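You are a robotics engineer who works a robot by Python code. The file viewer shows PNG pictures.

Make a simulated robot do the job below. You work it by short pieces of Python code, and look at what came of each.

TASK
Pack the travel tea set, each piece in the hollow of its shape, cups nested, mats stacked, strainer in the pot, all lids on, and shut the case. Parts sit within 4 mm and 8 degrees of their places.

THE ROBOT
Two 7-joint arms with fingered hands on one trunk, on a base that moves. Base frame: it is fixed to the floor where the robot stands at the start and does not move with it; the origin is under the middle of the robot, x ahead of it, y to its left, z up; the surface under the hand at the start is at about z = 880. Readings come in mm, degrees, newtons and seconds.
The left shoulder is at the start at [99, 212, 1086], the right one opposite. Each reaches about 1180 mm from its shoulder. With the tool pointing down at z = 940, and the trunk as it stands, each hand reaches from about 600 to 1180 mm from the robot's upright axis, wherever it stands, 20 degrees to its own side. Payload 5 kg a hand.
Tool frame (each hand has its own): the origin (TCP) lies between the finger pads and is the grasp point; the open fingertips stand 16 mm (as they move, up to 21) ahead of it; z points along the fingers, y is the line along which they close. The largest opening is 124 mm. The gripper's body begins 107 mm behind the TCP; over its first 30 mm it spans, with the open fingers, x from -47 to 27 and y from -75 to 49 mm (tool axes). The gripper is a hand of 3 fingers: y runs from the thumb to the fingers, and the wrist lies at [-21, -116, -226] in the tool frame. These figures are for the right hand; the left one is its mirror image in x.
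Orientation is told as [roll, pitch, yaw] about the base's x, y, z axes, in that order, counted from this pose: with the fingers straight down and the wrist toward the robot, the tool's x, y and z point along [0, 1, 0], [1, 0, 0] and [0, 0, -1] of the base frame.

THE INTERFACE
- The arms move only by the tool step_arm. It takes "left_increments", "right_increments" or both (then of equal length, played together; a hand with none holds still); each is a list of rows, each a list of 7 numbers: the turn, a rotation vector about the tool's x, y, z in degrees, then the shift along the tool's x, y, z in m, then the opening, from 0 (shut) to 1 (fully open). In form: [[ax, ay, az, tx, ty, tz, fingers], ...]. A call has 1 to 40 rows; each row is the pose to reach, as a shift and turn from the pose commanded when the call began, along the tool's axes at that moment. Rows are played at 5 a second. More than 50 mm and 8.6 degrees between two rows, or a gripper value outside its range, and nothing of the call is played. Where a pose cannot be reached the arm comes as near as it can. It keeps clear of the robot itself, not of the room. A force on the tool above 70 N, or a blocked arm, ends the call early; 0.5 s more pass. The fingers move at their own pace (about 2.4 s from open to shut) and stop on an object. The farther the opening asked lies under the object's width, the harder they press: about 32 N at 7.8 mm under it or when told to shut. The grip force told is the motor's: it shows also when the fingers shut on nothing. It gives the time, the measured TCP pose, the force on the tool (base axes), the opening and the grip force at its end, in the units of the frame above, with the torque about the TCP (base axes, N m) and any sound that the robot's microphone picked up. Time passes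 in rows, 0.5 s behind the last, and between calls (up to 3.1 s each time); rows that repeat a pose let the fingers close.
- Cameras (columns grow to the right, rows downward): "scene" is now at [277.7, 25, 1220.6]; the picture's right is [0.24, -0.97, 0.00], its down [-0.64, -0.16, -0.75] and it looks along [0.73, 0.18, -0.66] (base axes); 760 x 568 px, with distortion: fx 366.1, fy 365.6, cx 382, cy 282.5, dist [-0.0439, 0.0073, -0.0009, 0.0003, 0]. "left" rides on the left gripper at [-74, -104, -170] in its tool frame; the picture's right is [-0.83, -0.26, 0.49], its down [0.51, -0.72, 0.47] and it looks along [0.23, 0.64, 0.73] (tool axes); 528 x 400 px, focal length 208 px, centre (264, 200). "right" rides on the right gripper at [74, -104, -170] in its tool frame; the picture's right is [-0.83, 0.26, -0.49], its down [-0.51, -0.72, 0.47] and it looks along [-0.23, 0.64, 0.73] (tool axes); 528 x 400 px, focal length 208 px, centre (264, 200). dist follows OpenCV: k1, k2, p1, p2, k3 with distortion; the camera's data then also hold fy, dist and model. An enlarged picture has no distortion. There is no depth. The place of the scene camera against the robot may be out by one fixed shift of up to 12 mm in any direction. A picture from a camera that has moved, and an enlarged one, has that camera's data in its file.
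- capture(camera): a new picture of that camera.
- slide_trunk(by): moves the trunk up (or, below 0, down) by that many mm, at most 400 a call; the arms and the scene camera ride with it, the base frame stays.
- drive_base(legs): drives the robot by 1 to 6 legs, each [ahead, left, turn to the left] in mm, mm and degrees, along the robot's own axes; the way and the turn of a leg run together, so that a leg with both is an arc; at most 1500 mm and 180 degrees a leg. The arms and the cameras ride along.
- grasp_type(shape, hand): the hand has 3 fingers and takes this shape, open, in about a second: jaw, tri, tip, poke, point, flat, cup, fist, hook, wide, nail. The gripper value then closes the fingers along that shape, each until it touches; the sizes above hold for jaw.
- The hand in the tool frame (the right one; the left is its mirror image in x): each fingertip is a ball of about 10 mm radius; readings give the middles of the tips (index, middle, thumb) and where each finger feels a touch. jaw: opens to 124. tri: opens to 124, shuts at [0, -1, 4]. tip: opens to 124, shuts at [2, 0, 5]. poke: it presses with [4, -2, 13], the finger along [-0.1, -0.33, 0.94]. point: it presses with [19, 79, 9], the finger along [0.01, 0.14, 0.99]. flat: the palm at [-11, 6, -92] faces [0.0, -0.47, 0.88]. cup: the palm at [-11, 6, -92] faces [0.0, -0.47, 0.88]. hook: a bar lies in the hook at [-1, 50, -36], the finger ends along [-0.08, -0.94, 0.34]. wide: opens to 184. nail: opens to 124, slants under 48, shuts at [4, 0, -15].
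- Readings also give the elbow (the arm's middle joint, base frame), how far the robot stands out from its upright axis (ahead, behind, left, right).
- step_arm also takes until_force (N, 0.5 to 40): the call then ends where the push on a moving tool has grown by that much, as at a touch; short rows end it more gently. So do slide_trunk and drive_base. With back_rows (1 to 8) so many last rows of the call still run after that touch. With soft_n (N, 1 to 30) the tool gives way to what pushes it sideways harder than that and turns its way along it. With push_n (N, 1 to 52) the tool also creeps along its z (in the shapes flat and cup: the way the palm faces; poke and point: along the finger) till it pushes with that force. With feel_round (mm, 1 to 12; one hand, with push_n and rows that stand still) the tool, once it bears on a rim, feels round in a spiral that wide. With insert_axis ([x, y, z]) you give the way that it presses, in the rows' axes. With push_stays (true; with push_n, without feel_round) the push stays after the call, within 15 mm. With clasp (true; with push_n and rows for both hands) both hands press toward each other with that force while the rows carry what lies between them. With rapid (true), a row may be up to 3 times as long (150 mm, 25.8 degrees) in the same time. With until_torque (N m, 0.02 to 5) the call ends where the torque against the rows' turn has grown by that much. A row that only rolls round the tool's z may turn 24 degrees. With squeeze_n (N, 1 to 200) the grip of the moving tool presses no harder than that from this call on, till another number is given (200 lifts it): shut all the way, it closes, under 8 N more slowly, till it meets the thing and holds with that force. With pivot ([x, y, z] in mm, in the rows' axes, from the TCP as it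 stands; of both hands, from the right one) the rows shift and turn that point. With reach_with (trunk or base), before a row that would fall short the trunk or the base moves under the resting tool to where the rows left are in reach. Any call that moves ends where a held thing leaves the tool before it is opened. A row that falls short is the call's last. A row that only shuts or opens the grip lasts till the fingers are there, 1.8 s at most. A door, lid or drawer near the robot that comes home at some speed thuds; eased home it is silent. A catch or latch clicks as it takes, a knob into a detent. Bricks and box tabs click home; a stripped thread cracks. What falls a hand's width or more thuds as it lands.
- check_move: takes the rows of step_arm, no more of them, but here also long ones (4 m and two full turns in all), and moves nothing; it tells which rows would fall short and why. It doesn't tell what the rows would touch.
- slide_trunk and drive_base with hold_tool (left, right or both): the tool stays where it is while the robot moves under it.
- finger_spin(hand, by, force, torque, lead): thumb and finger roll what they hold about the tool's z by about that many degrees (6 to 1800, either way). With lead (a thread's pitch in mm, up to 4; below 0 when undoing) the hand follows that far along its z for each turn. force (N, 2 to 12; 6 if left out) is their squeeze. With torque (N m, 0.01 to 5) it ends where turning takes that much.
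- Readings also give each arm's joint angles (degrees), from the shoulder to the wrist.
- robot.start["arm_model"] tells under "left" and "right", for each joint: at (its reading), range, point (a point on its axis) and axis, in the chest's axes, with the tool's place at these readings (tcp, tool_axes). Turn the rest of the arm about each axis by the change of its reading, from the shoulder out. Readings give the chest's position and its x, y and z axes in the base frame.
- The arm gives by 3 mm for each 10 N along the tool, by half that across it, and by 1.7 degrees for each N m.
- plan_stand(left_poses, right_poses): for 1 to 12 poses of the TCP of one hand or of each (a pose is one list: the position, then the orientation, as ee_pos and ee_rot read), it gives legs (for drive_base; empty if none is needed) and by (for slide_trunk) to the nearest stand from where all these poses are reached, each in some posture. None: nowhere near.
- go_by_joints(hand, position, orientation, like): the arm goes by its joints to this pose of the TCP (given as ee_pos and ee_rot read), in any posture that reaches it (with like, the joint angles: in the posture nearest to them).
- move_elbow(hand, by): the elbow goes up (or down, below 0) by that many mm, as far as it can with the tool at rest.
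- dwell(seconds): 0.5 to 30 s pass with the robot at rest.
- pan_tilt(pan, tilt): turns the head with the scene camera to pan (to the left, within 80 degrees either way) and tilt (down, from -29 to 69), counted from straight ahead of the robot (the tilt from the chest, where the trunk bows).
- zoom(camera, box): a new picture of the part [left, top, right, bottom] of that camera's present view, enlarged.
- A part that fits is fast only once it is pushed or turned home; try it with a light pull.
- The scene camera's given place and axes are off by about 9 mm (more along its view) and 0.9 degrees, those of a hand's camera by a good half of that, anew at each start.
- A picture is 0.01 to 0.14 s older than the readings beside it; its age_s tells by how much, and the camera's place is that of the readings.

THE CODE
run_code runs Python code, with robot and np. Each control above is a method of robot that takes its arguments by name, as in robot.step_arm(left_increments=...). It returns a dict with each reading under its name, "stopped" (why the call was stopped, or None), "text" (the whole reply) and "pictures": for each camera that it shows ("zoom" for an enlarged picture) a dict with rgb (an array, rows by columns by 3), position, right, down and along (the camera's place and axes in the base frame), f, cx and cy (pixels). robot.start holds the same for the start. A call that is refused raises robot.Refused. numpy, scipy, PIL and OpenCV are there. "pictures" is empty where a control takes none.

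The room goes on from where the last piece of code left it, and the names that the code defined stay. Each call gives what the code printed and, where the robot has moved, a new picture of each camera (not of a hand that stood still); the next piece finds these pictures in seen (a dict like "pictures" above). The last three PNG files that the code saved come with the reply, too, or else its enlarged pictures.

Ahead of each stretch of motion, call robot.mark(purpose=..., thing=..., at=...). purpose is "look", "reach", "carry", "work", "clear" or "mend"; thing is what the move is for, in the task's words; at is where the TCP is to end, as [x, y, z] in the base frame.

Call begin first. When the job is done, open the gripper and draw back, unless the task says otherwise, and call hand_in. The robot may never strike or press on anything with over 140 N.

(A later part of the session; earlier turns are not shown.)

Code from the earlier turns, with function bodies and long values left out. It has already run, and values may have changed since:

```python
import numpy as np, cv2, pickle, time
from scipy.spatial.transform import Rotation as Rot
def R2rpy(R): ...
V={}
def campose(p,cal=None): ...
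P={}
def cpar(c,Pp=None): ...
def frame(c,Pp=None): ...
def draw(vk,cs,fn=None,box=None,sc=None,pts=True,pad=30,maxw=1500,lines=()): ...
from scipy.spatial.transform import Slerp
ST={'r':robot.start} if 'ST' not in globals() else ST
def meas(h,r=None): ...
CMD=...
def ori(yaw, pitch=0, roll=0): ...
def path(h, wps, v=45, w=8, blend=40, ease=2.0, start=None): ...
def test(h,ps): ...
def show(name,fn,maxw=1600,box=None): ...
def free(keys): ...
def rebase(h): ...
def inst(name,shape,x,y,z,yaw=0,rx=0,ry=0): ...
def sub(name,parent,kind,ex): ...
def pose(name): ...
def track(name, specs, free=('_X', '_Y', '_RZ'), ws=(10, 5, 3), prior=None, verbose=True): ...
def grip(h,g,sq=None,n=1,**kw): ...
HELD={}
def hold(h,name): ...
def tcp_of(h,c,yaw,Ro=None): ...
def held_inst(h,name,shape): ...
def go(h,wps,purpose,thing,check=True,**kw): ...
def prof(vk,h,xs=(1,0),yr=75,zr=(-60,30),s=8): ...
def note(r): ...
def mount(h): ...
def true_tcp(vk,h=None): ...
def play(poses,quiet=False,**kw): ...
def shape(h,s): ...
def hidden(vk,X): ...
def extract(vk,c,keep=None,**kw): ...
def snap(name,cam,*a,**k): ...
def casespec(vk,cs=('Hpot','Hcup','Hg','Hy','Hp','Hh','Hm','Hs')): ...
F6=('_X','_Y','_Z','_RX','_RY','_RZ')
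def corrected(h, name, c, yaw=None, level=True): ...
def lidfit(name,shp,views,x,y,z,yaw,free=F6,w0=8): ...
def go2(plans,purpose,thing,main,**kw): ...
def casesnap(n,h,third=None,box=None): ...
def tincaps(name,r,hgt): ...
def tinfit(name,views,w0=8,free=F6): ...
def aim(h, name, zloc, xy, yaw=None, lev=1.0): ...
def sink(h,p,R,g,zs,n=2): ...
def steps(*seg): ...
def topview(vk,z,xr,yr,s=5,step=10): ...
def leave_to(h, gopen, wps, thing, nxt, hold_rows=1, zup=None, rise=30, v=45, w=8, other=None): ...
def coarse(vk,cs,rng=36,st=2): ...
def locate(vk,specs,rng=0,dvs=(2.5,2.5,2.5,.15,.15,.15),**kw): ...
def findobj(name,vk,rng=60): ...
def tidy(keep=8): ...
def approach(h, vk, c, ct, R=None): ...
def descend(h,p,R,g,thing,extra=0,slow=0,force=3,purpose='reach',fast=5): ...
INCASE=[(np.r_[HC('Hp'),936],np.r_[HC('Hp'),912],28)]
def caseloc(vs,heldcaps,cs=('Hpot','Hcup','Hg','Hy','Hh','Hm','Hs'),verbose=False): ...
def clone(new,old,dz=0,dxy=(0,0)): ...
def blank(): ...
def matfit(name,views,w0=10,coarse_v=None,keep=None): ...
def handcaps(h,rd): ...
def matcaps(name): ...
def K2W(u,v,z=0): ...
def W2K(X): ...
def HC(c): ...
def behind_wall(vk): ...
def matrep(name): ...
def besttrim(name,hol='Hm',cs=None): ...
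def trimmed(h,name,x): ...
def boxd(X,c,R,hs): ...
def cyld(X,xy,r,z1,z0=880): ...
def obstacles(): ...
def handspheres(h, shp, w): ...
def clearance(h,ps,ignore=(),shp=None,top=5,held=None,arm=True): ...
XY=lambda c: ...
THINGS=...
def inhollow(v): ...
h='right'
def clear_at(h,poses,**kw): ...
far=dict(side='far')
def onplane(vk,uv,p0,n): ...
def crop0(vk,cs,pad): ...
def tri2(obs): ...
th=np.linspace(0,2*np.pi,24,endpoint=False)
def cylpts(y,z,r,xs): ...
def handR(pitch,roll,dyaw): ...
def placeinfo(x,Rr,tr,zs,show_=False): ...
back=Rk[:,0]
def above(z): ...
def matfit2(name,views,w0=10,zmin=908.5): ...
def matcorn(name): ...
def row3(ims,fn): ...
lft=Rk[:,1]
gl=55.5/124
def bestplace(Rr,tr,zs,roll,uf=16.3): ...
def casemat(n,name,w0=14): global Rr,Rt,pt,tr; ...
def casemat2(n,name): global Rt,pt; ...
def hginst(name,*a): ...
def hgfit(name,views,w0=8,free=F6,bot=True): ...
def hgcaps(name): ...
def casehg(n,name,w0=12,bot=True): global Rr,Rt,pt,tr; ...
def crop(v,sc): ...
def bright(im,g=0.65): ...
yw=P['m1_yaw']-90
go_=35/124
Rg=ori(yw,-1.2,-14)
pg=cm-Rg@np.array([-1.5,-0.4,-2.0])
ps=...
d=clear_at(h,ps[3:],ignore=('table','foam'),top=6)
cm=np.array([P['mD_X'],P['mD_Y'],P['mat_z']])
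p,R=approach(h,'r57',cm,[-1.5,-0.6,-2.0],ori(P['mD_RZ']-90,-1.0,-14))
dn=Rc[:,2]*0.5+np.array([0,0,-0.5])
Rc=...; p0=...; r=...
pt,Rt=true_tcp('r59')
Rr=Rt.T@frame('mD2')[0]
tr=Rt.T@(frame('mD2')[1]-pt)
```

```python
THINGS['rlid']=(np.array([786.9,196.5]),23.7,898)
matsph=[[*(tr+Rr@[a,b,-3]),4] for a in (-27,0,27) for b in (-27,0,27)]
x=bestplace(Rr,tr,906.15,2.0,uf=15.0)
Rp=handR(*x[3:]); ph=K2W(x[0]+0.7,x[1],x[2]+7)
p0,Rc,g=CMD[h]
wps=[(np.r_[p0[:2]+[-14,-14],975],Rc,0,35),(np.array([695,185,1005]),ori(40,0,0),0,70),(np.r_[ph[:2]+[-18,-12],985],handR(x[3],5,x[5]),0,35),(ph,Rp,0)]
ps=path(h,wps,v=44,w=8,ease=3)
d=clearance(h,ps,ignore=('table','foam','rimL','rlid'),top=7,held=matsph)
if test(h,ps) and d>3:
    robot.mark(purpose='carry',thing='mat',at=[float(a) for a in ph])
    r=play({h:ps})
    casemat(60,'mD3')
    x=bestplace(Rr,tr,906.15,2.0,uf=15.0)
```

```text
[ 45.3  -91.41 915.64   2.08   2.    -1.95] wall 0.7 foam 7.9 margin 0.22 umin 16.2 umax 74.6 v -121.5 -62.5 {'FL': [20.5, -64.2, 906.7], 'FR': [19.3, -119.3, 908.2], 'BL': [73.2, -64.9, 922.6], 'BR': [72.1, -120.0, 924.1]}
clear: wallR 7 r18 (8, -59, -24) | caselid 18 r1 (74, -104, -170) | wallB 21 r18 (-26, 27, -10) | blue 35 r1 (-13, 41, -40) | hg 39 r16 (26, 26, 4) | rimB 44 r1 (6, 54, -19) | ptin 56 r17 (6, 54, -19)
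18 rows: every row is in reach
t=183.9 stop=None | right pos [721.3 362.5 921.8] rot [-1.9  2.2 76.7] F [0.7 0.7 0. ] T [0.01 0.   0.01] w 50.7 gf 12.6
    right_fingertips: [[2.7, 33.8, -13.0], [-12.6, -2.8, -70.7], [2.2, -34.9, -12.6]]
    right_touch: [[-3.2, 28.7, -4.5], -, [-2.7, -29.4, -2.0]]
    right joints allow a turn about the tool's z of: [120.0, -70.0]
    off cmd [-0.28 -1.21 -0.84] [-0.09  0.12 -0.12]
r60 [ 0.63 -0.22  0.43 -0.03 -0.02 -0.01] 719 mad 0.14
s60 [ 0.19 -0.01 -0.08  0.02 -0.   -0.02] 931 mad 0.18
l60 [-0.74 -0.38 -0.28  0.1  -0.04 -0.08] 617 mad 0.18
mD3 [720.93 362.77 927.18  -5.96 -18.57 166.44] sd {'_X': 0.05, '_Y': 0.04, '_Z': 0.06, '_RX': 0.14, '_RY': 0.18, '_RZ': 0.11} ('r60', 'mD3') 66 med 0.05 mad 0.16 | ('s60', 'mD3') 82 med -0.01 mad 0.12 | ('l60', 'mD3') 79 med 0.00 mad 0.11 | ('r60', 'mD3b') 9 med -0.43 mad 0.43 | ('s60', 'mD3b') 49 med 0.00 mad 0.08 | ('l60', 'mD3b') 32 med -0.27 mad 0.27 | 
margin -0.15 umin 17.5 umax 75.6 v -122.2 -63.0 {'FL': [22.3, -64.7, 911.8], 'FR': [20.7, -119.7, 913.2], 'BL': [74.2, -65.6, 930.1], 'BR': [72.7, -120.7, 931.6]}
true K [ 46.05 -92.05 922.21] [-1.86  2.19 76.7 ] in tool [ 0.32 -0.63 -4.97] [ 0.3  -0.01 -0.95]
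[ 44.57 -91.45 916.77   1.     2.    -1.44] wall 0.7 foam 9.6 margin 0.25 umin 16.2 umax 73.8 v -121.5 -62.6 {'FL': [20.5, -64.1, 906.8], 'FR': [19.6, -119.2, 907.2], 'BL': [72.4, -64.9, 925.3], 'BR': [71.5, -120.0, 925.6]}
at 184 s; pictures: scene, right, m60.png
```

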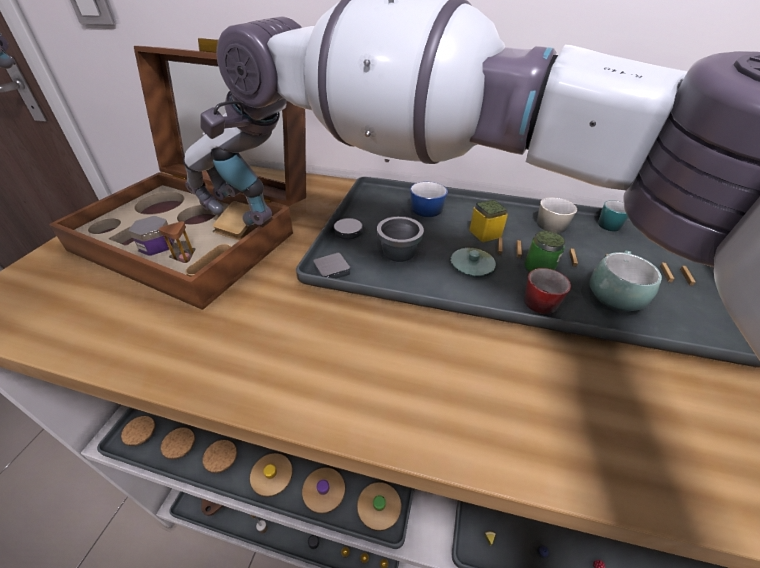

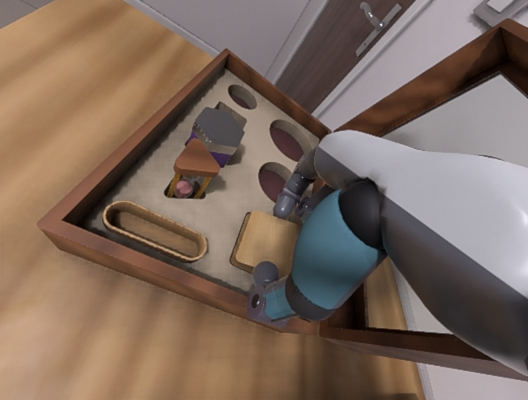

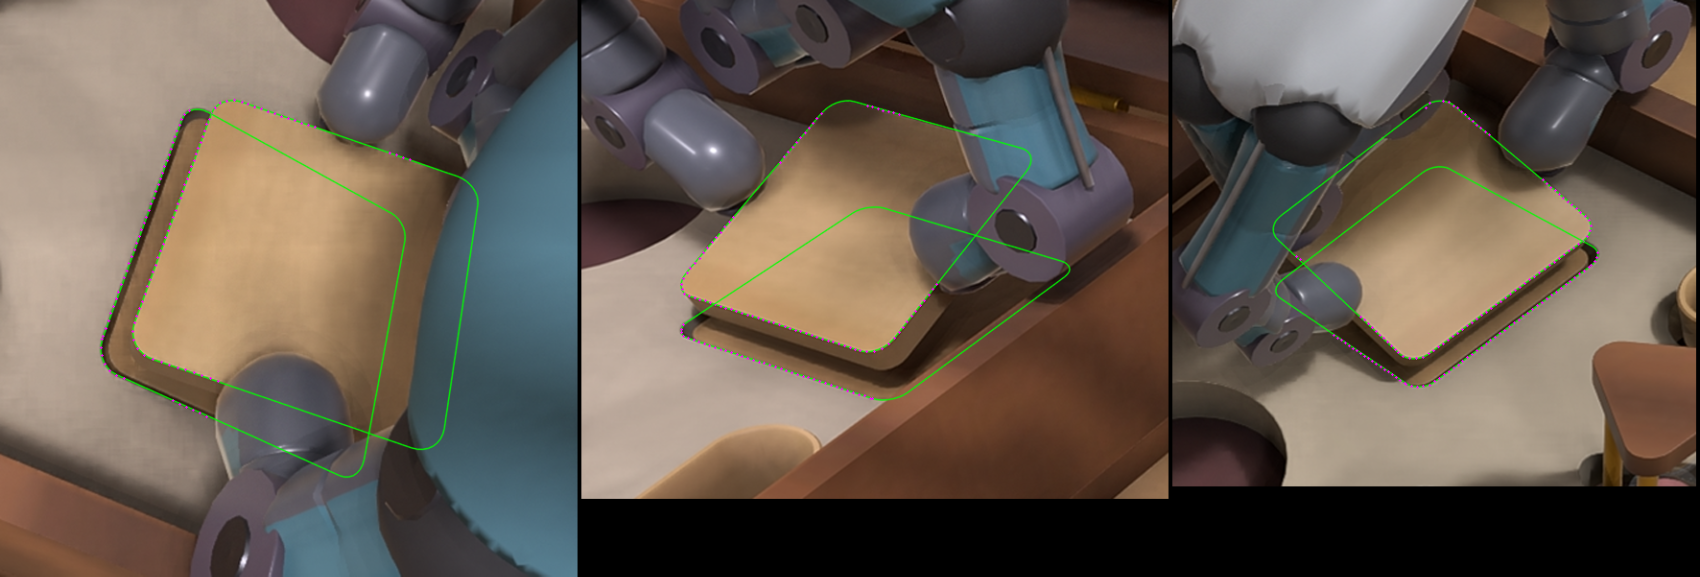

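```python
x=np.array([43.1,-91.45,916.5,0.9,2.0,-0.55]); placeinfo(x,Rr,tr,906.15,True)
pf,Rf=approach(h,'r60',K2W(*x[:3]),[0,0,0],handR(*x[3:]))
p0,Rc,g=CMD[h]; print(pf-p0); sl=Slerp([0,1],Rot.from_matrix([Rc,Rf])); D=p0[2]-pf[2]
ps=[(np.r_[p0[:2]+(pf[:2]+back[:2]*b-p0[:2])*f,pf[2]+dz],sl(f).as_matrix(),0) for f,b,dz in ((0.5,0.5,D-1),(1,0.5,D-2.5),(1,0.5,1.6),(1,0.3,0.6),(1,0,0))]
r=play({h:ps},until_force=2.5)
casemat2(61,'mD4')
```

```text
wall 0.3 foam 9.4 margin -0.84 umin 15.2 umax 72.0 v -121.1 -62.9 {'FL': [18.6, -64.5, 906.6], 'FR': [18.6, -119.6, 906.8], 'BL': [70.6, -64.5, 925.1], 'BR': [70.5, -119.6, 925.3]}
[-2.78  1.16 -5.71]
t=185.3 stop=stopped in row 4 (right hand): the force on the tool changed by as much as was asked; the commanded pose now lies on the row's line, as far along as the tool got | right pos [720.7 363.3 918.5] rot [-1.9  0.8 78.4] F [0.1 0.8 0.4] T [-0.01  0.04  0.03] w 50.7 gf 13.2
    right_fingertips: [[2.7, 33.8, -13.0], [-12.6, -2.8, -70.7], [2.2, -34.9, -12.6]]
    right_touch: [[-3.2, 29.4, -4.2], -, [-2.8, -30.6, -2.2]]
    right joints allow a turn about the tool's z of: [120.0, -70.0]
    stopped in row 4 (right hand): the force on the tool changed by as much as was asked; the commanded pose now lies on the row's line, as far along as the tool got
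    off cmd [ 1.42 -1.47  0.  ] [0.04 0.24 0.07]
r61 [-0.43 -0.48  1.33  0.06  0.06  0.04] 670 mad 0.17
s61 [ 0.14  0.15  0.14  0.02 -0.01  0.  ] 881 mad 0.16
l61 [-0.92 -0.47 -0.3   0.1  -0.02 -0.07] 565 mad 0.16
mD4 [719.43 364.02 924.16  -4.05 -19.03 168.29] sd {'_X': 0.06, '_Y': 0.06, '_Z': 0.07, '_RX': 0.17, '_RY': 0.2, '_RZ': 0.14} ('r61', 'mD4') 66 med -0.02 mad 0.09 | ('s61', 'mD4') 82 med -0.03 mad 0.10 | ('l61', 'mD4') 75 med -0.06 mad 0.07 | 
margin 0.34 umin 16.3 umax 73.3 v -120.7 -62.4 {'FL': [19.7, -64.1, 909.4], 'FR': [19.9, -119.2, 909.6], 'BL': [71.7, -63.9, 927.7], 'BR': [71.8, -119.0, 927.9]}
true K [ 44.36 -90.9  919.15] [-1.92  0.78 78.37] in tool [ 0.35 -0.7  -5.02] [ 0.3  -0.01 -0.95]
at 185 s; pictures: scene, right, m61.png
```

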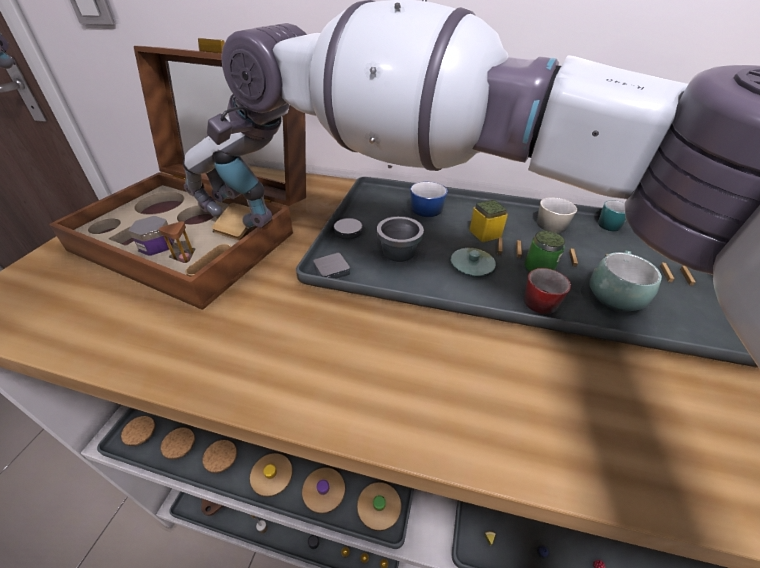

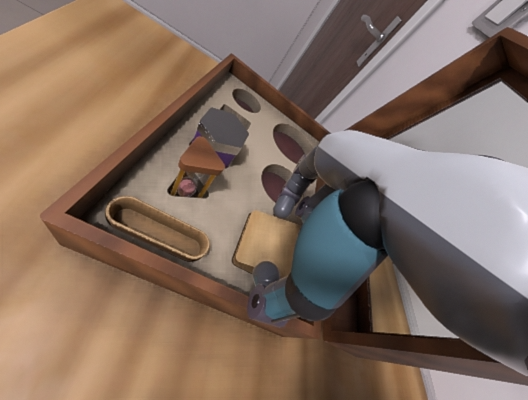

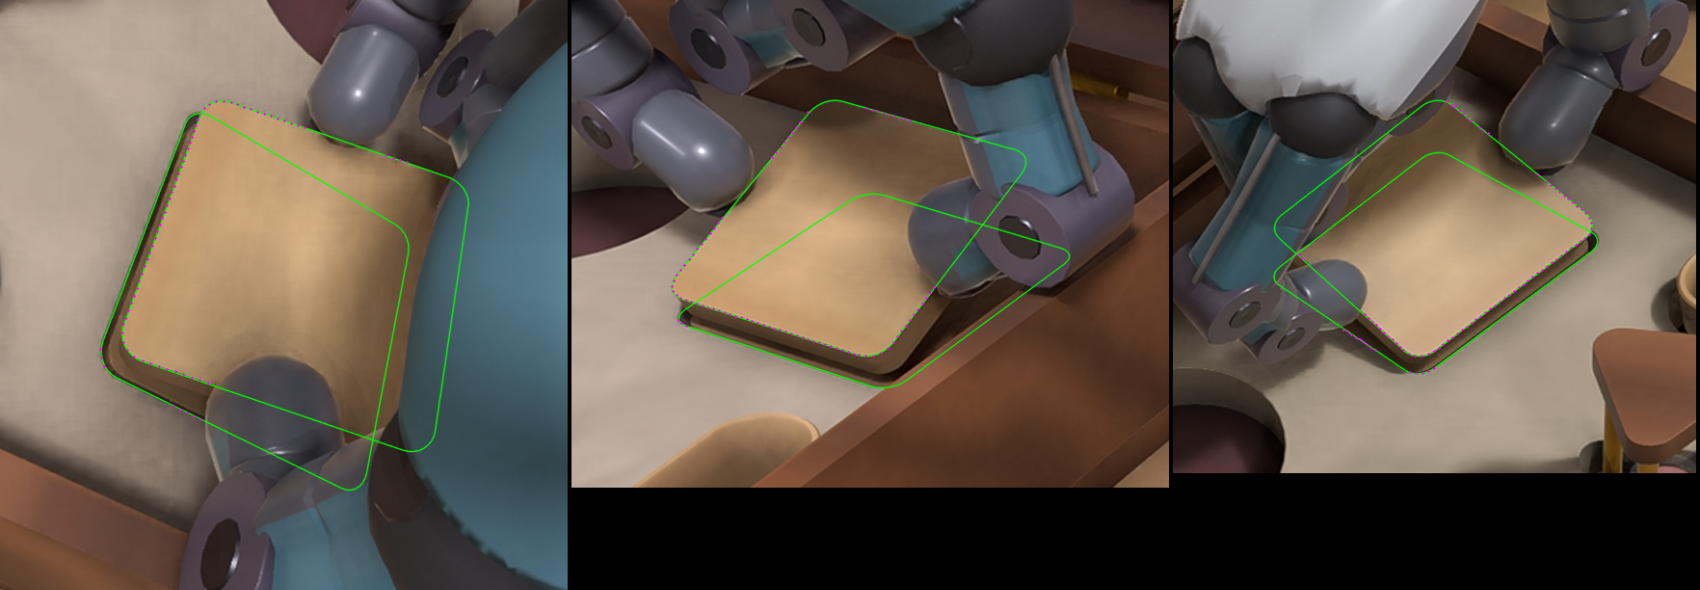

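```python
Rr=Rt.T@frame('mD4')[0]; tr=Rt.T@(frame('mD4')[1]-pt); HELD[h]=(Rr,tr)
x=np.array([43.0,-91.5,917.2,3.3,2.0,-1.0]); placeinfo(x,Rr,tr,906.15,True)
pf,Rf=approach(h,'r61',K2W(*x[:3]),[0,0,0],handR(*x[3:]))
p0,Rc,g=CMD[h]; print(pf-p0); D=p0[2]-pf[2]
ps=[(pf+back*0.4+[0,0,D],Rf,0),(pf+back*0.3+[0,0,D*0.4],Rf,0),(pf,Rf,0)]
r=play({h:ps},until_force=3)
casemat2(62,'mD5')
```

```text
wall 3.5 foam 8.7 margin -1.13 umin 14.9 umax 72.0 v -121.4 -62.6 {'FL': [18.6, -64.9, 906.2], 'FR': [18.2, -119.9, 908.8], 'BL': [70.6, -64.4, 924.6], 'BR': [70.2, -119.5, 927.2]}
[-1.45 -0.32 -1.95]
t=186.4 stop=None | right pos [718.8 364.6 917.4] rot [-2.1  3.4 77.9] F [-0.2  0.  -0.9] T [-0.01 -0.05 -0.01] w 50.8 gf 13.1
    right_fingertips: [[2.7, 33.8, -13.0], [-12.6, -2.8, -70.7], [2.5, -34.9, -13.9]]
    right_touch: [[-3.2, 29.3, -4.1], -, [-3.5, -28.6, -2.3]]
    right joints allow a turn about the tool's z of: [120.0, -70.0]
    off cmd [0.96 0.15 0.85] [-0.06  0.14  0.17]
r62 [-0.92 -1.04  0.16  0.05  0.04  0.03] 635 mad 0.19
s62 [ 0.1   0.19  0.19  0.02 -0.01  0.  ] 881 mad 0.15
l62 [-0.85 -0.76 -0.32  0.06 -0.02 -0.06] 550 mad 0.14
mD5 [718.17 364.67 922.48  -7.41 -18.41 168.1 ] sd {'_X': 0.06, '_Y': 0.06, '_Z': 0.08, '_RX': 0.17, '_RY': 0.2, '_RZ': 0.15} ('r62', 'mD5') 67 med 0.00 mad 0.21 | ('s62', 'mD5') 89 med -0.07 mad 0.19 | ('l62', 'mD5') 78 med -0.16 mad 0.19 | 
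margin -0.98 umin 15.0 umax 71.9 v -121.0 -61.6 {'FL': [18.5, -64.5, 906.1], 'FR': [18.4, -119.5, 909.5], 'BL': [70.4, -63.4, 924.5], 'BR': [70.4, -118.4, 927.9]}
true K [ 43.19 -91.01 917.3 ] [-2.09  3.48 77.82] in tool [ 0.53 -0.46 -5.19] [ 0.3  -0.   -0.95]
at 186 s; pictures: scene, m62.png
```

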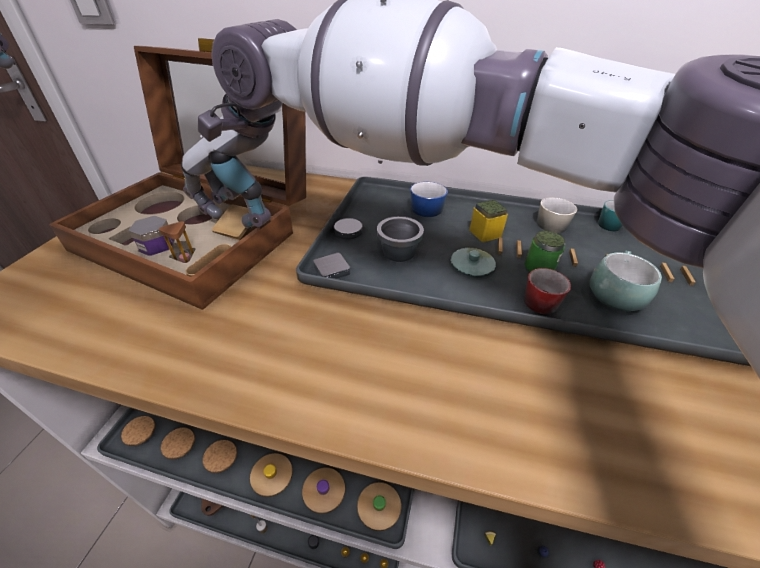

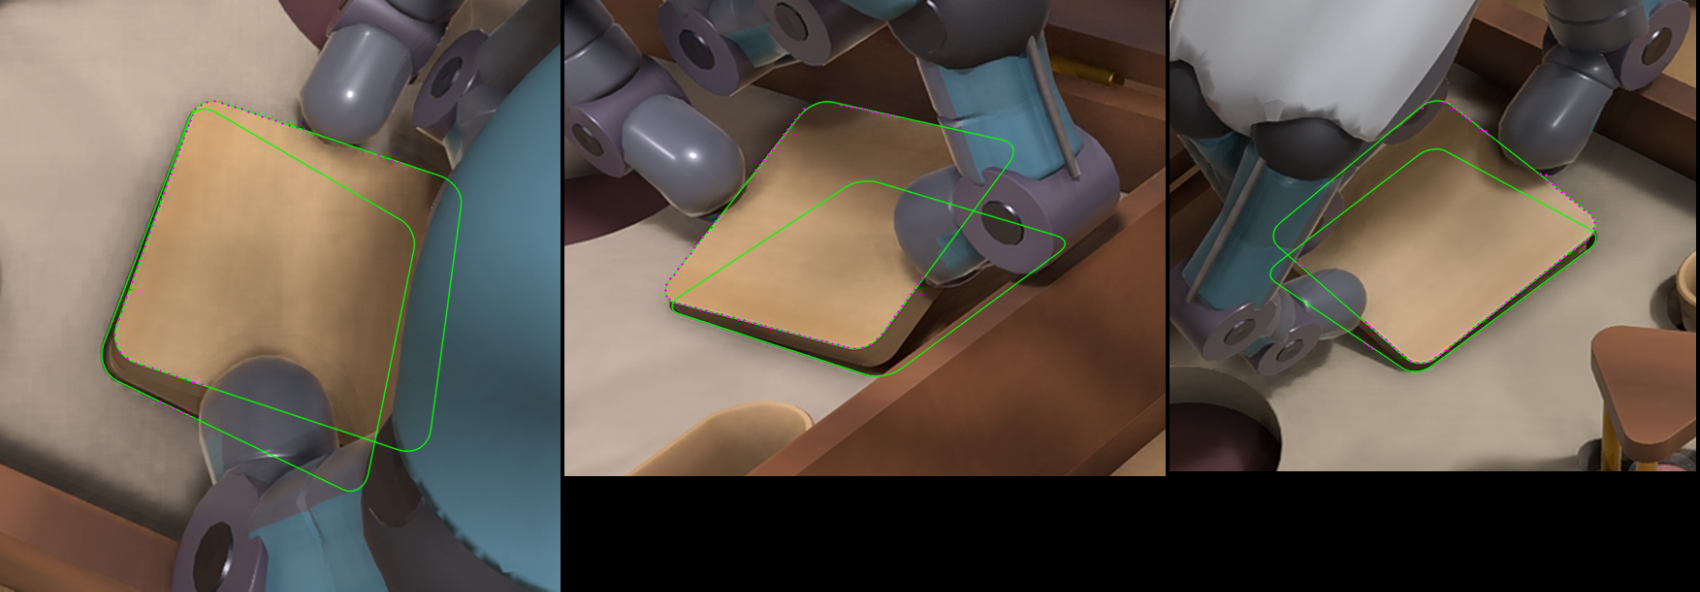

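```python
p0,Rc,g=CMD[h]
pa=p0-lft*0.3
ps=[(pa+[0,0,0.3],Rc,55.5/124),(pa+[0,0,4],Rc,55.5/124),(pa+[0,0,8],Rc,55.5/124)]
r=play({h:ps})
casesnap(63,'right',[330,100,500,230])
caseloc(['r63','s63','l63'],[(K2W(20,-92,909),K2W(72,-92,909),34)])
for v in ('r63','s63','l63'): V[v]['caps']=handcaps('right',ST['r'])+INCASE
inst('mD8','mat',*HC('Hm'),912,P['K_RZ']); matfit2('mD8',['r63','s63','l63'],w0=8); matcorn('mD8')
row3([draw(v,['mD8'],pts=False,sc=1.3,pad=80) for v in ('r63','s63','l63')],'m63.png')
```

```text
t=187.8 stop=None | right pos [720.2 363.7 925.3] rot [-2.1  3.4 77.9] F [-0.5 -0.4  0.6] T [-0.01  0.02  0.03] w 55.4 gf 0.0
    right_fingertips: [[1.8, 37.4, -8.1], [-13.3, -5.0, -57.6], [0.2, -38.4, -10.3]]
    right joints allow a turn about the tool's z of: [120.0, -70.0]
    off cmd [ 2.42 -0.46  0.75] [-0.06  0.14  0.17]
r63 [-0.78 -0.24 -0.71  0.07  0.1   0.03] 683 mad 0.12
s63 [ 0.06  0.16  0.21  0.02 -0.01  0.  ] 877 mad 0.15
l63 [-0.83 -0.93 -0.4   0.04 -0.02 -0.05] 556 mad 0.12
mD8 [721.29 363.57 911.77  -0.13   0.07 -10.7 ] sd {'_X': 0.07, '_Y': 0.06, '_Z': 0.07, '_RX': 0.12, '_RY': 0.13, '_RZ': 0.15} ('r63', 'mD8') 109 med -0.14 mad 0.16 | ('s63', 'mD8') 114 med -0.04 mad 0.10 | ('l63', 'mD8') 125 med -0.08 mad 0.09 | 
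margin 0.30 umin 16.4 umax 75.1 v -120.9 -62.3 {'FL': [17.9, -64.3, 905.9], 'FR': [18.5, -119.4, 906.0], 'BL': [73.0, -63.8, 905.8], 'BR': [73.6, -118.9, 906.0]}
at 188 s; pictures: scene, right, m63.png
```

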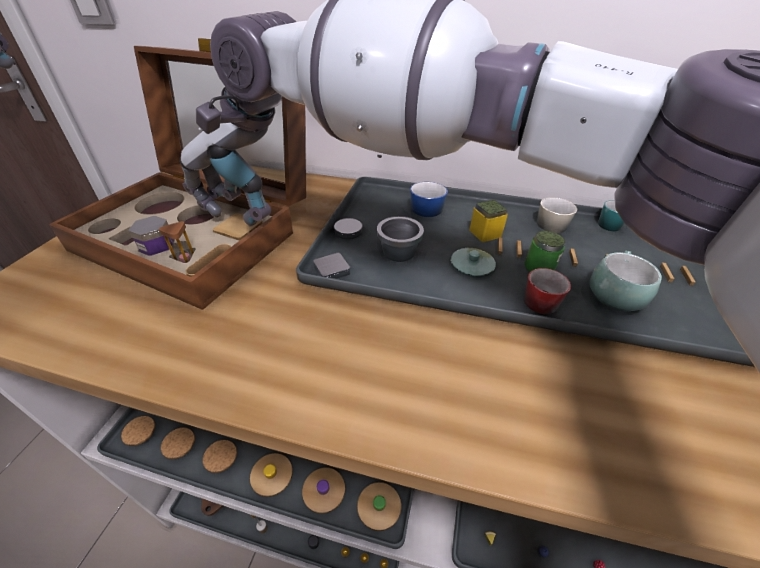

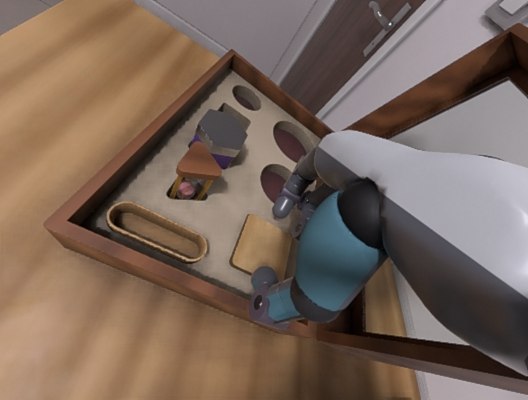

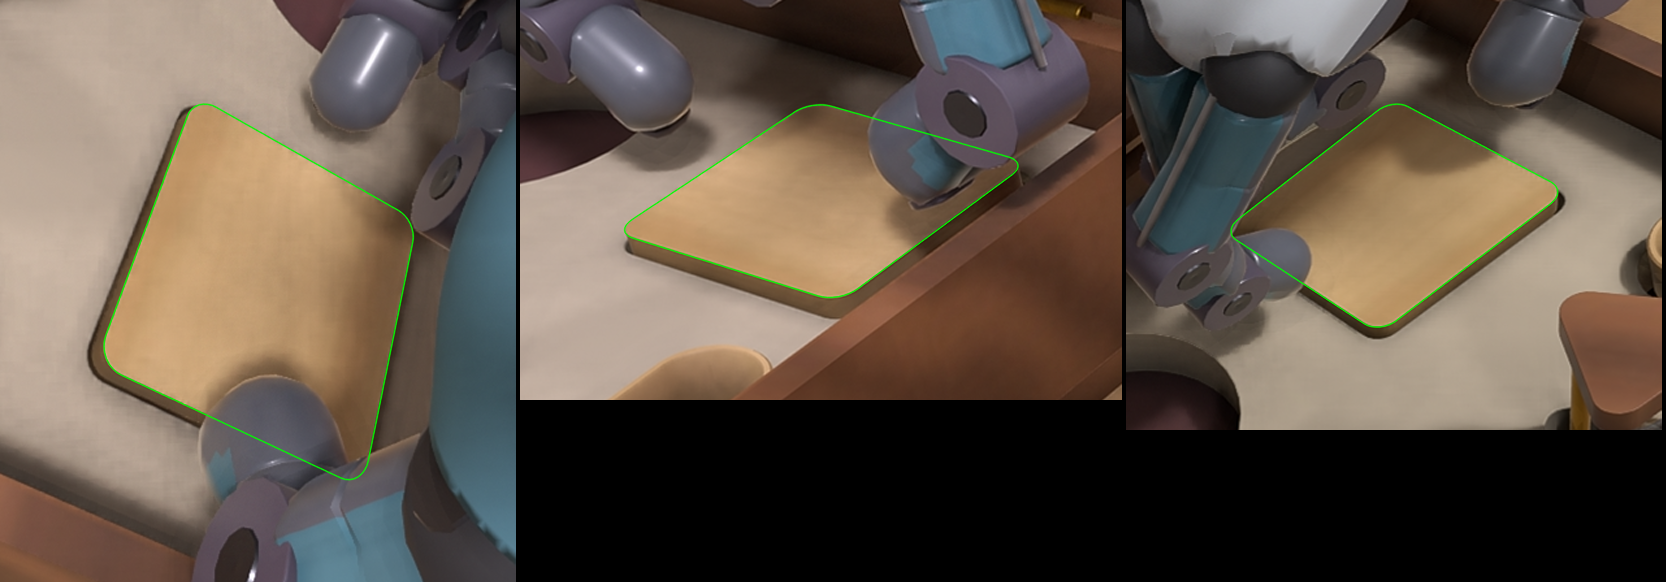

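```python
INCASE.append((K2W(30,-92,890),K2W(62,-92,890),30))
p0,Rc,g=CMD[h]
Rg=ori(75,0,0)
ps=path(h,[(p0+[-14,-8,52],ori(77,0,1),gl)],v=25,ease=1.5)
robot.mark(purpose='clear',thing='mat',at=[float(a) for a in ps[-1][0]])
clearance(h,ps,ignore=('foam','table'))
r=play({h:ps}); shape(h,'tri')
print({k:round(P[k],2) for k in P if k.split('_')[0] in('teal','red','grey','blue','cup')}, cpar('teali'))
gt=(46.8+8)/124
pg=np.array([P['teal_x'],P['teal_y'],925.6-6.5])-Rg@np.array([-1.5,0,4.0])
wps=[(np.array([725,200,1000]),ori(76,0,1),gt,70),(np.r_[pg[:2]+[-18,22],990],Rg,gt,35),(pg+[0,0,28],Rg,gt)]
ps=path(h,wps,v=46,ease=2.5)
d=clearance(h,ps,ignore=('foam','table'),top=6); test(h,ps)
```

```text
clear: wallR 9 r1 (0, -38, -10) | caselid 39 r1 (-21, -116, -226) | wallB 40 r1 (-6, 54, -17) | ptin 52 r2 (6, 54, -17) | hg 57 r3 (6, 54, -17)
t=189.1 stop=None | right pos [704.7 354.8 977.7] rot [-0.9 -0.2 76.9] F [-1.2 -0.3  0. ] T [0.02 0.02 0.03] w 55.4 gf 0.1
    right_fingertips: [[1.8, 37.4, -8.1], [-13.3, -4.4, -56.9], [0.2, -38.4, -10.3]]
    right joints allow a turn about the tool's z of: [130.0, -80.0]
    off cmd [ 0.92 -1.36  1.15] [ 0.22  0.05 -0.1 ]
t=190.0 stop=None | right pos [704.6 354.9 977.4] rot [-0.9 -0.1 76.9] F [0.4 0.4 0.5] T [-0.02 -0.01  0.01] w 116.7 gf 0.0
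    right_fingertips: [[10.8, 67.9, 4.6], [-13.3, 64.2, 6.5], [0.7, -72.3, 2.6]]
{'blue_x': 900.17, 'blue_y': 77.86, 'blue_r': 33.99, 'grey_x': 905.15, 'grey_y': -149.54, 'grey_r': 30.29, 'teal_x': 933.03, 'teal_y': -254.46, 'teal_r': 23.41, 'red_x': 688.16, 'red_y': -113.32, 'red_r': 26.96, 'cup_z': 926.05, 'cup_w': 2.0} [933.0318851444043, -254.45633838886405, 926.0535962287815, 21.409574062340404]
clear: wall 9 r18 (-21, -116, -226) | teal 16 r18 (9, 37, 5) | caselid 19 r5 (-16, 65, -38) | rimB 35 r18 (-16, 37, 5) | grey 35 r17 (9, 40, 14) | wallR 36 r1 (0, -64, 3)
18 rows: every row is in reach
at 190 s; pictures: scene, right
```

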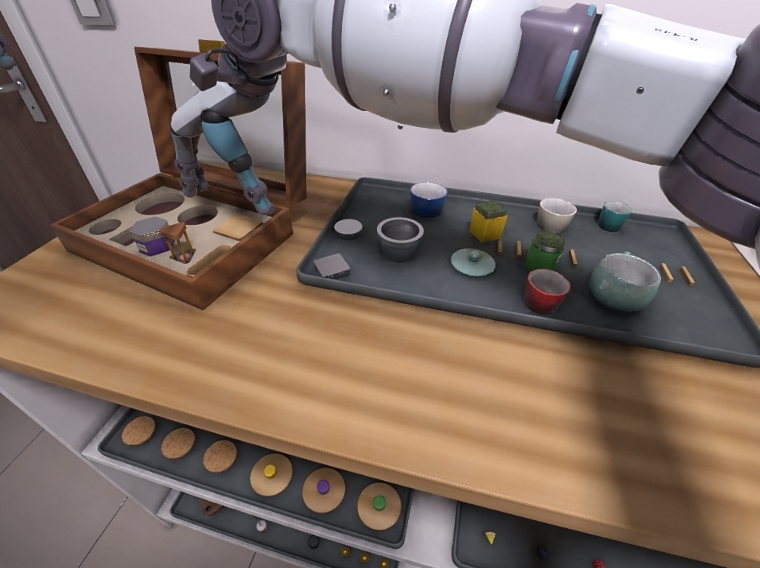

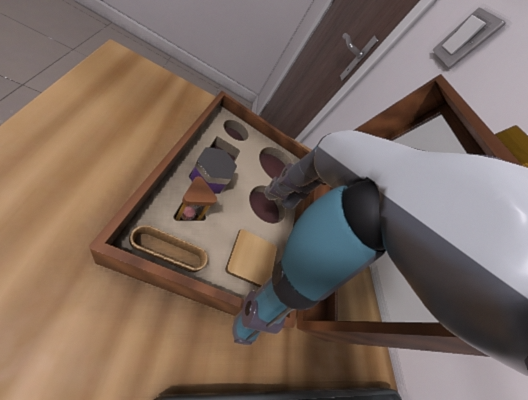

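```python
robot.mark(purpose='reach',thing='teal cup',at=[float(a) for a in pg])
r=play({h:ps})
snap('r64','right',[20,20,400,400],4); snap('s64','scene',[480,130,720,300],5)
T=np.array(ST['r']['right_fingertips'])
locate('r64',{'teali':dict(pol=-1),'grey':far,'gtin':far,'ytin':far,'bluei':dict(pol=-1)},rng=20)
inst('tA','teal',P['teal_x'],P['teal_y'],P['cup_z']); track('tA',{('r64','tA'):dict(pol=-1)},free=('_X','_Y'),ws=(5,3))
pt,Rt=true_tcp('r64'); print('true',pt,R2rpy(Rt),'cmd',CMD[h][0])
draw('r64',['tA','grey'],'o1.png',pad=150,maxw=1100); show('s64','o2.png',1100)
```

```text
t=194.1 stop=None | right pos [ 931.3 -255.5  951. ] rot [ 0.1  0.1 75. ] F [-0.7  0.5 -0.8] T [-0.03  0.03  0.  ] w 54.5 gf 0.1
    right_fingertips: [[12.1, 36.7, 5.0], [-11.5, 36.4, 3.9], [-0.4, -38.7, 4.1]]
    right joints allow a turn about the tool's z of: [210.0, -40.0]
    off cmd [-0.28 -1.43 -0.1 ] [-0.07  0.12 -0.  ]
dv r64 [ 1.48 -0.8  -0.63 -0.04  0.03 -0.02] ('r64', 'teali') 73 med 0.31 mad 0.31 | ('r64', 'grey') 63 med -0.16 mad 0.18 | ('r64', 'gtin') 38 med -0.01 mad 0.12 | ('r64', 'ytin') 50 med -0.38 mad 0.90 | ('r64', 'bluei') 118 med 0.15 mad 0.19 | 
tA [ 933.05 -254.43  926.05    0.      0.      0.  ] sd {'_X': 0.08, '_Y': 0.08} ('r64', 'tA') 73 med 0.31 mad 0.32 | 
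true [ 932.32 -255.07  950.93] [ 0.03  0.09 75.01] cmd [ 931.58 -254.07  951.1 ]
o2.png scale 0.870253164556962
at 194 s; pictures: scene, right, o1.png, o2.png
```

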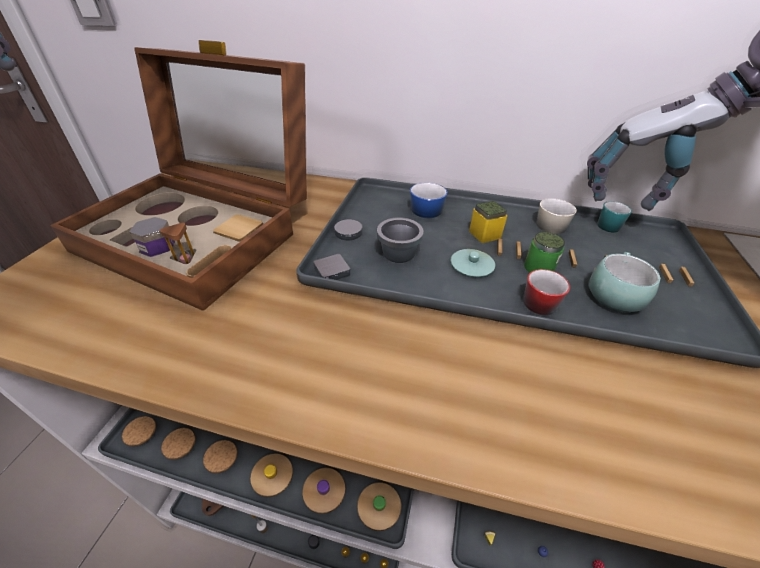

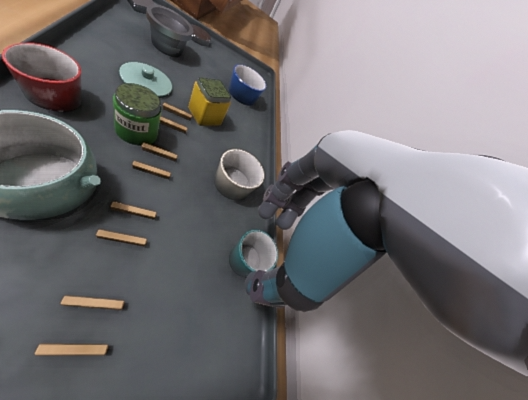

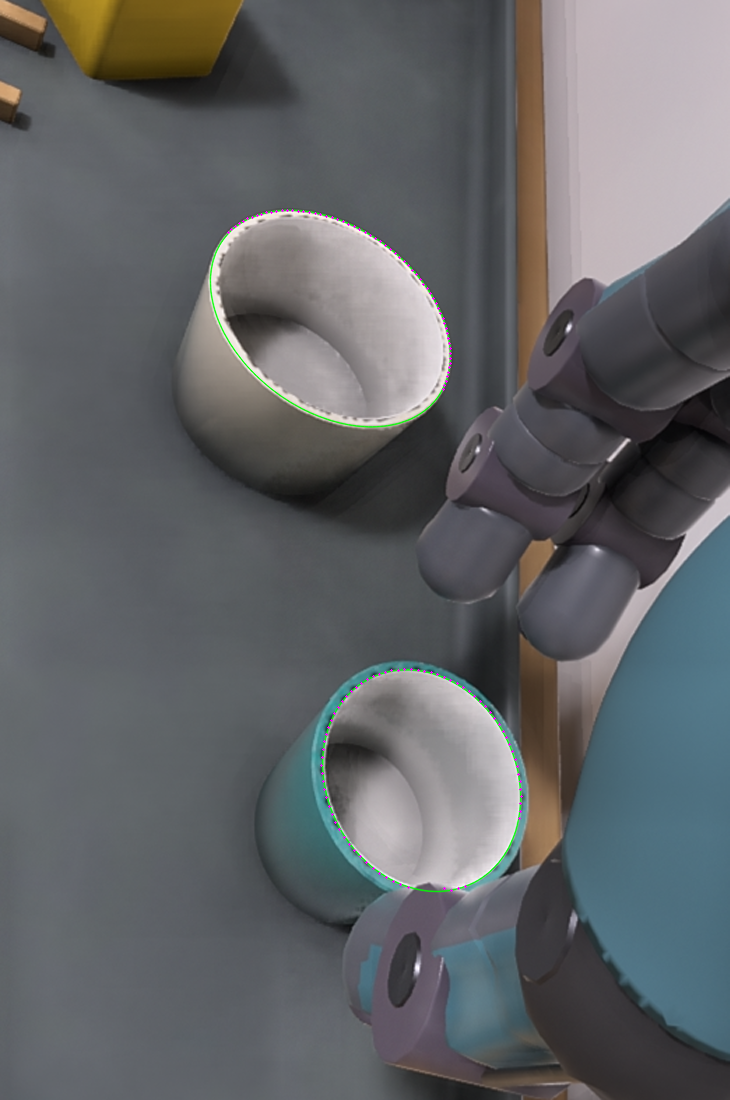

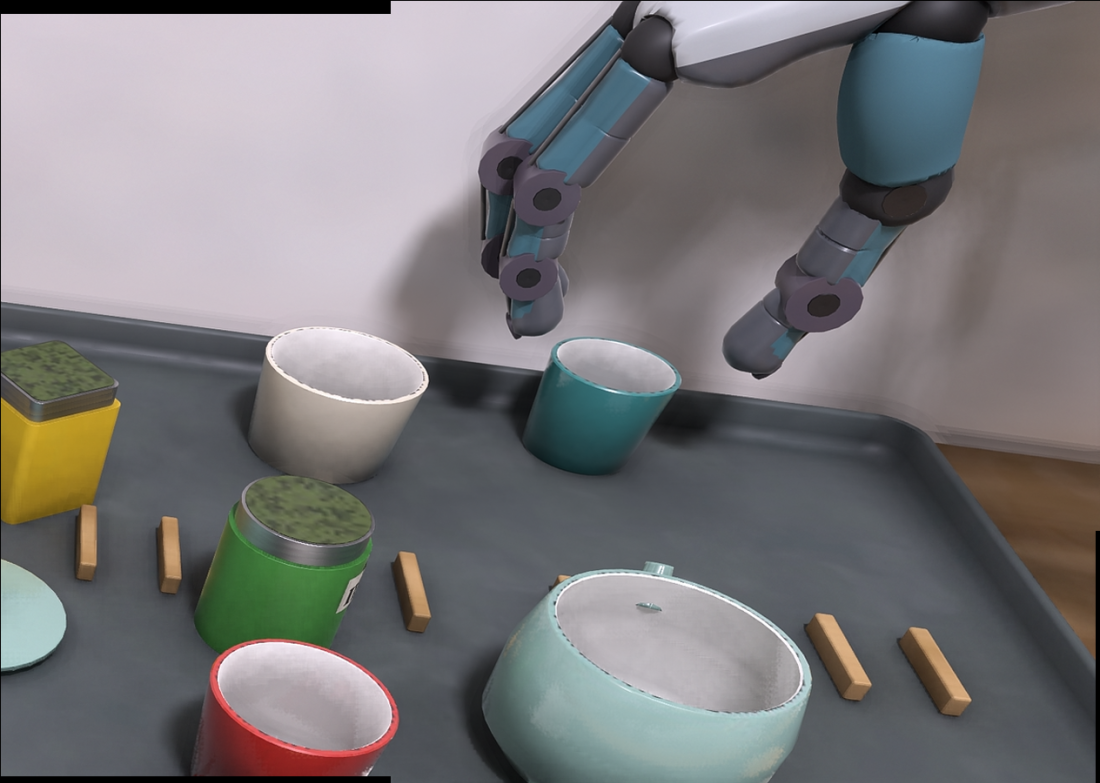

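```python
CR={'teal':23.41,'red':26.96,'grey':30.29,'blue':33.99}
def cupsph(tr,r): return [[*(tr+[ (r-8)*np.cos(a),(r-8)*np.sin(a),z]),8] for a in np.radians(np.arange(0,360,45)) for z in (8,32)]
ct=np.array([0,0.3,-1.2])    # rim centre in the tool frame
p,R=approach(h,'r64',[P['tA_X'],P['tA_Y'],P['cup_z']],ct,ori(75))
r=descend(h,p,R,gt,'teal cup',force=3,fast=6)
if not r['stopped']:
    r=grip(h,0,8)
    r=ST['r']
    if r['right_grasp_force']>6 and r['right_gripper_width']>35:
        THINGS.pop('teal')
        p0,Rc,g=CMD[h]; Rp=ori(70); ph=np.array([P['red_x'],P['red_y'],P['cup_z']+45])-Rp@ct
        ps=path(h,[(np.r_[p0[:2]+[-3,1],1000],Rc,0,40),(np.r_[ph[:2]+[4,-2],1000],Rp,0,26),(ph,Rp,0)],v=42,ease=3)
        d=clearance(h,ps,ignore=('table','wall','rimB'),held=cupsph(ct,23.4))
        if test(h,ps) and d>2:
            robot.mark(purpose='carry',thing='teal cup',at=[float(a) for a in ph-[0,0,34]])
            r=play({h:ps})
snap('r65','right',[60,60,400,400],4); snap('s65','scene',[430,170,680,340],5)
row3([cv2.resize(V['r65']['rgb'],None,fx=.6,fy=.6),V['s65']['rgb']],'m65.png')
```

```text
t=195.7 stop=None | right pos [ 933.5 -253.3  924.9] rot [ 0.2  0.  75. ] F [-0.3 -0.5 -0.1] T [-0.01  0.02  0.  ] w 54.5 gf 0.0
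    right_fingertips: [[12.1, 36.7, 5.0], [-11.5, 36.4, 3.9], [-0.4, -38.7, 4.1]]
    right joints allow a turn about the tool's z of: [210.0, -40.0]
    off cmd [ 1.27  0.41 -0.13] [-0.02  0.25  0.01]
t=197.2 stop=None | right pos [ 933.5 -253.3  925.1] rot [ 0.1  0.  75. ] F [-0.3 -1.2  0.5] T [-0.01 -0.02  0.  ] w 38.8 gf 7.9
    left_mean force: [0.08, -0.06, 0.03]
    right_mean force: [-0.04, 0.03, -0.05]
    right_fingertips: [[11.5, 27.0, 5.3], [-11.9, 28.4, 3.9], [-0.3, -31.3, 2.8]]
    right_touch: [[9.7, 19.7, 3.7], [-8.8, 21.1, 4.4], [0.2, -23.3, 3.7]]
    right joints allow a turn about the tool's z of: [210.0, -40.0]
    off cmd [1.27 0.41 0.07] [-0.05  0.15  0.01]
clear: red 5 r12 (15, 0, 31) | gtin 23 r8 (0, 16, 31) | pot 28 r8 (0, -15, 31) | grey 28 r1 (15, 39, -11) | rimF 38 r12 (15, 0, 31)
12 rows: every row is in reach
t=199.9 stop=None | right pos [ 689.5 -113.3  970.4] rot [ 0.   0.2 70.1] F [-0.2 -0.6 -0.9] T [ 0.   -0.02 -0.03] w 38.8 gf 8.1
    right_fingertips: [[11.5, 27.0, 5.3], [-12.0, 28.1, 4.3], [0.9, -31.0, 2.8]]
    right_touch: [[9.0, 20.0, 4.0], [-8.5, 21.1, 4.4], [0.0, -23.1, 2.3]]
    right joints allow a turn about the tool's z of: [190.0, -160.0]
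    off cmd [1.44 0.31 0.55] [-0.19  0.07  0.1 ]
at 200 s; pictures: scene, right, m65.png
```

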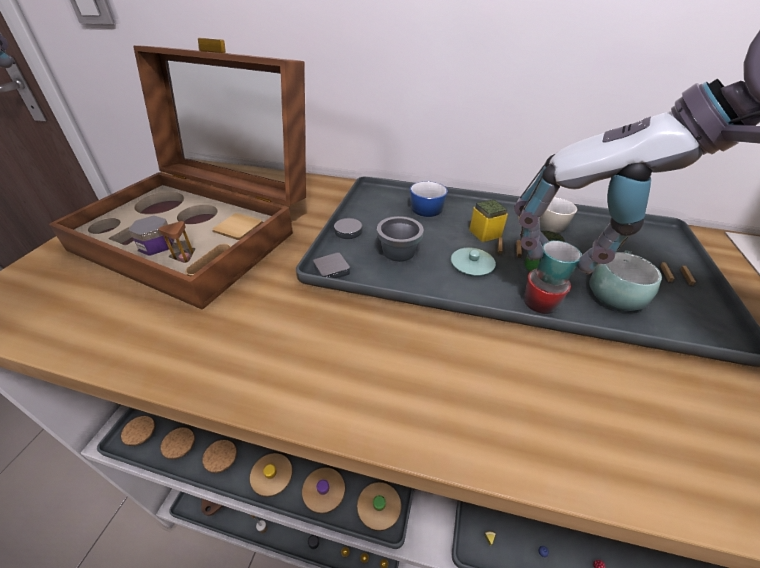

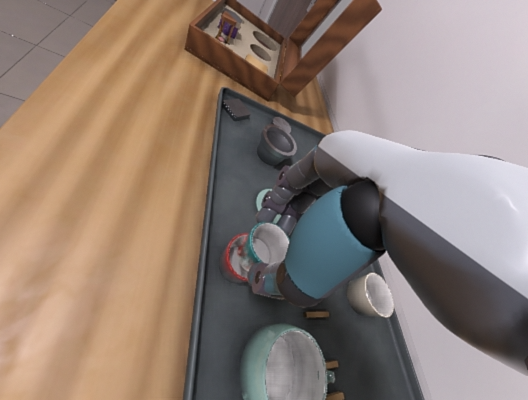

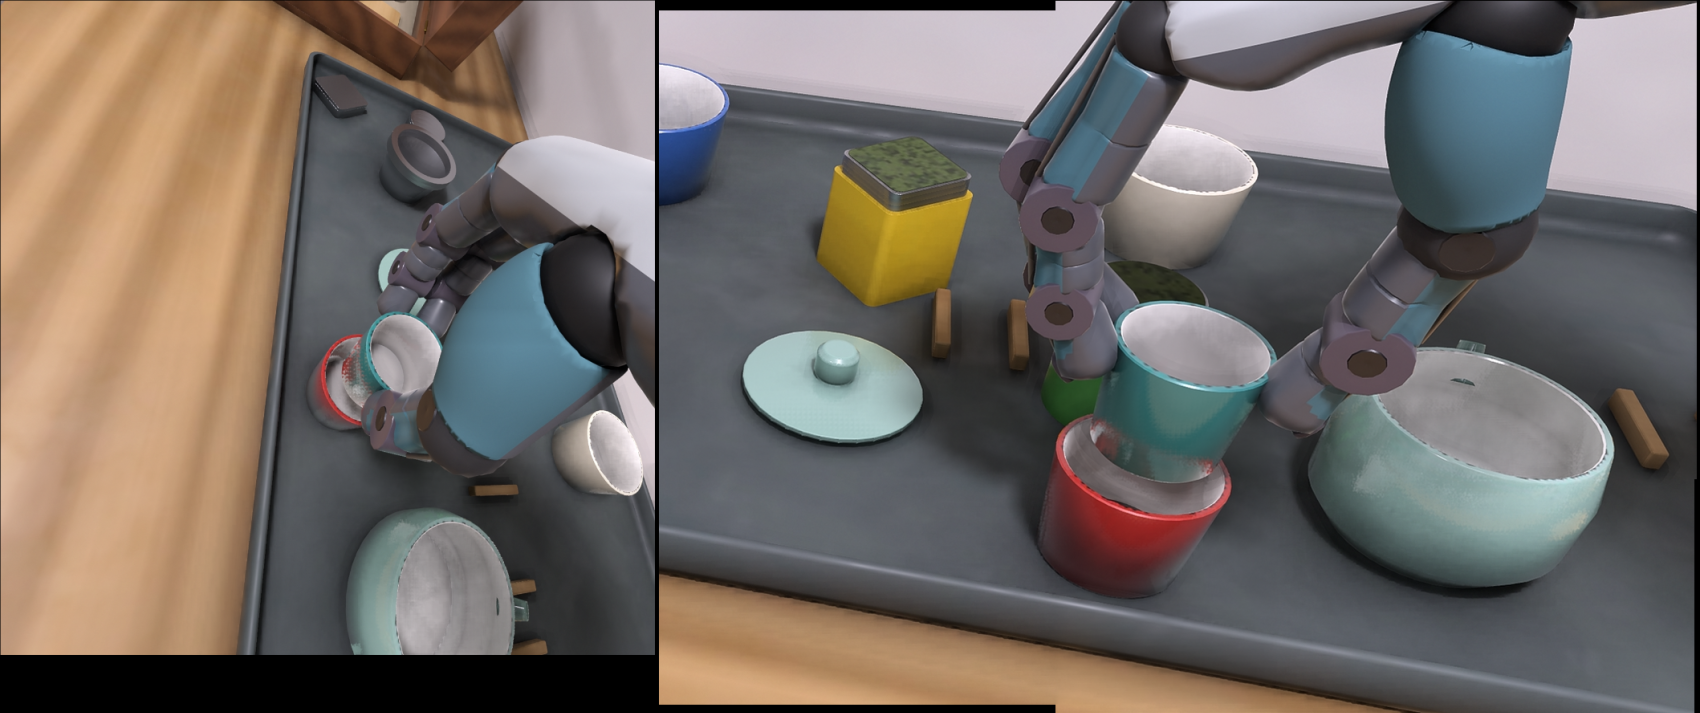

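```python
def cupcaps(name,r):
    Ro,to=frame(name); return [(to+Ro@[a,b,-z],to+Ro@[a,b,-z-1],9) for z,rr in ((9,r-9.5),(20,r-10.5),(32,r-11.5)) for a,b in rr*np.c_[np.cos(th[::2]),np.sin(th[::2])]]
pm,Rm=meas(h); inst('tB','teal',*(pm+Rm@ct))
for v in ('r65','s65'): V[v]['caps']=handcaps(h,ST['r'])+cupcaps('tB',23.4)
locate('s65',{'plid':{},'ytin':far,'redi':dict(pol=-1),'grey':far},dvs=(1,1,1,.05,.05,.05))
locate('r65',{'redi':dict(pol=-1),'grey':far,'str':far,'stri':far},rng=16)
for v in ('r65','s65'): V[v]['caps']=handcaps(h,ST['r'])
track('tB',{(v,'tB'):dict(pol=-1) for v in ('r65','s65')},free=F6[:5],ws=(8,4,3))
pt,Rt=true_tcp('r65'); print('true',pt,'rim in tool',Rt.T@(frame('tB')[1]-pt),'bottom',frame('tB')[1]+frame('tB')[0]@[0,0,-40],'red',P['red_x'],P['red_y'])
row3([draw(v,['tB','redi'],sc=2,pad=60) for v in ('r65','s65')],'m65b.png')
```

```text
dv s65 [-0.12 -0.01 -0.3  -0.01  0.01 -0.01] ('s65', 'plid') 142 med 0.05 mad 0.11 | ('s65', 'ytin') 49 med -0.10 mad 0.68 | ('s65', 'redi') 65 med -0.18 mad 0.23 | ('s65', 'grey') 28 med -0.04 mad 0.16 | 
dv r65 [ 0.12 -0.29 -0.58  0.07 -0.03 -0.03] ('r65', 'redi') 44 med 0.02 mad 0.13 | ('r65', 'str') 58 med 0.10 mad 0.15 | ('r65', 'stri') 59 med -0.09 mad 0.11 | 
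tB [ 690.38 -113.48  971.73   -1.67   -1.95    0.  ] sd {'_X': 0.12, '_Y': 0.09, '_Z': 0.12, '_RX': 0.33, '_RY': 0.22} ('r65', 'tB') 52 med 0.11 mad 0.47 | ('s65', 'tB') 69 med 0.26 mad 0.83 | 
true [ 689.27 -113.65  971.94] rim in tool [-0.99  0.54  0.2 ] bottom [ 691.74 -114.64  931.77] red 688.1645808001292 -113.32482816012943
at 200 s; pictures: m65b.png
```

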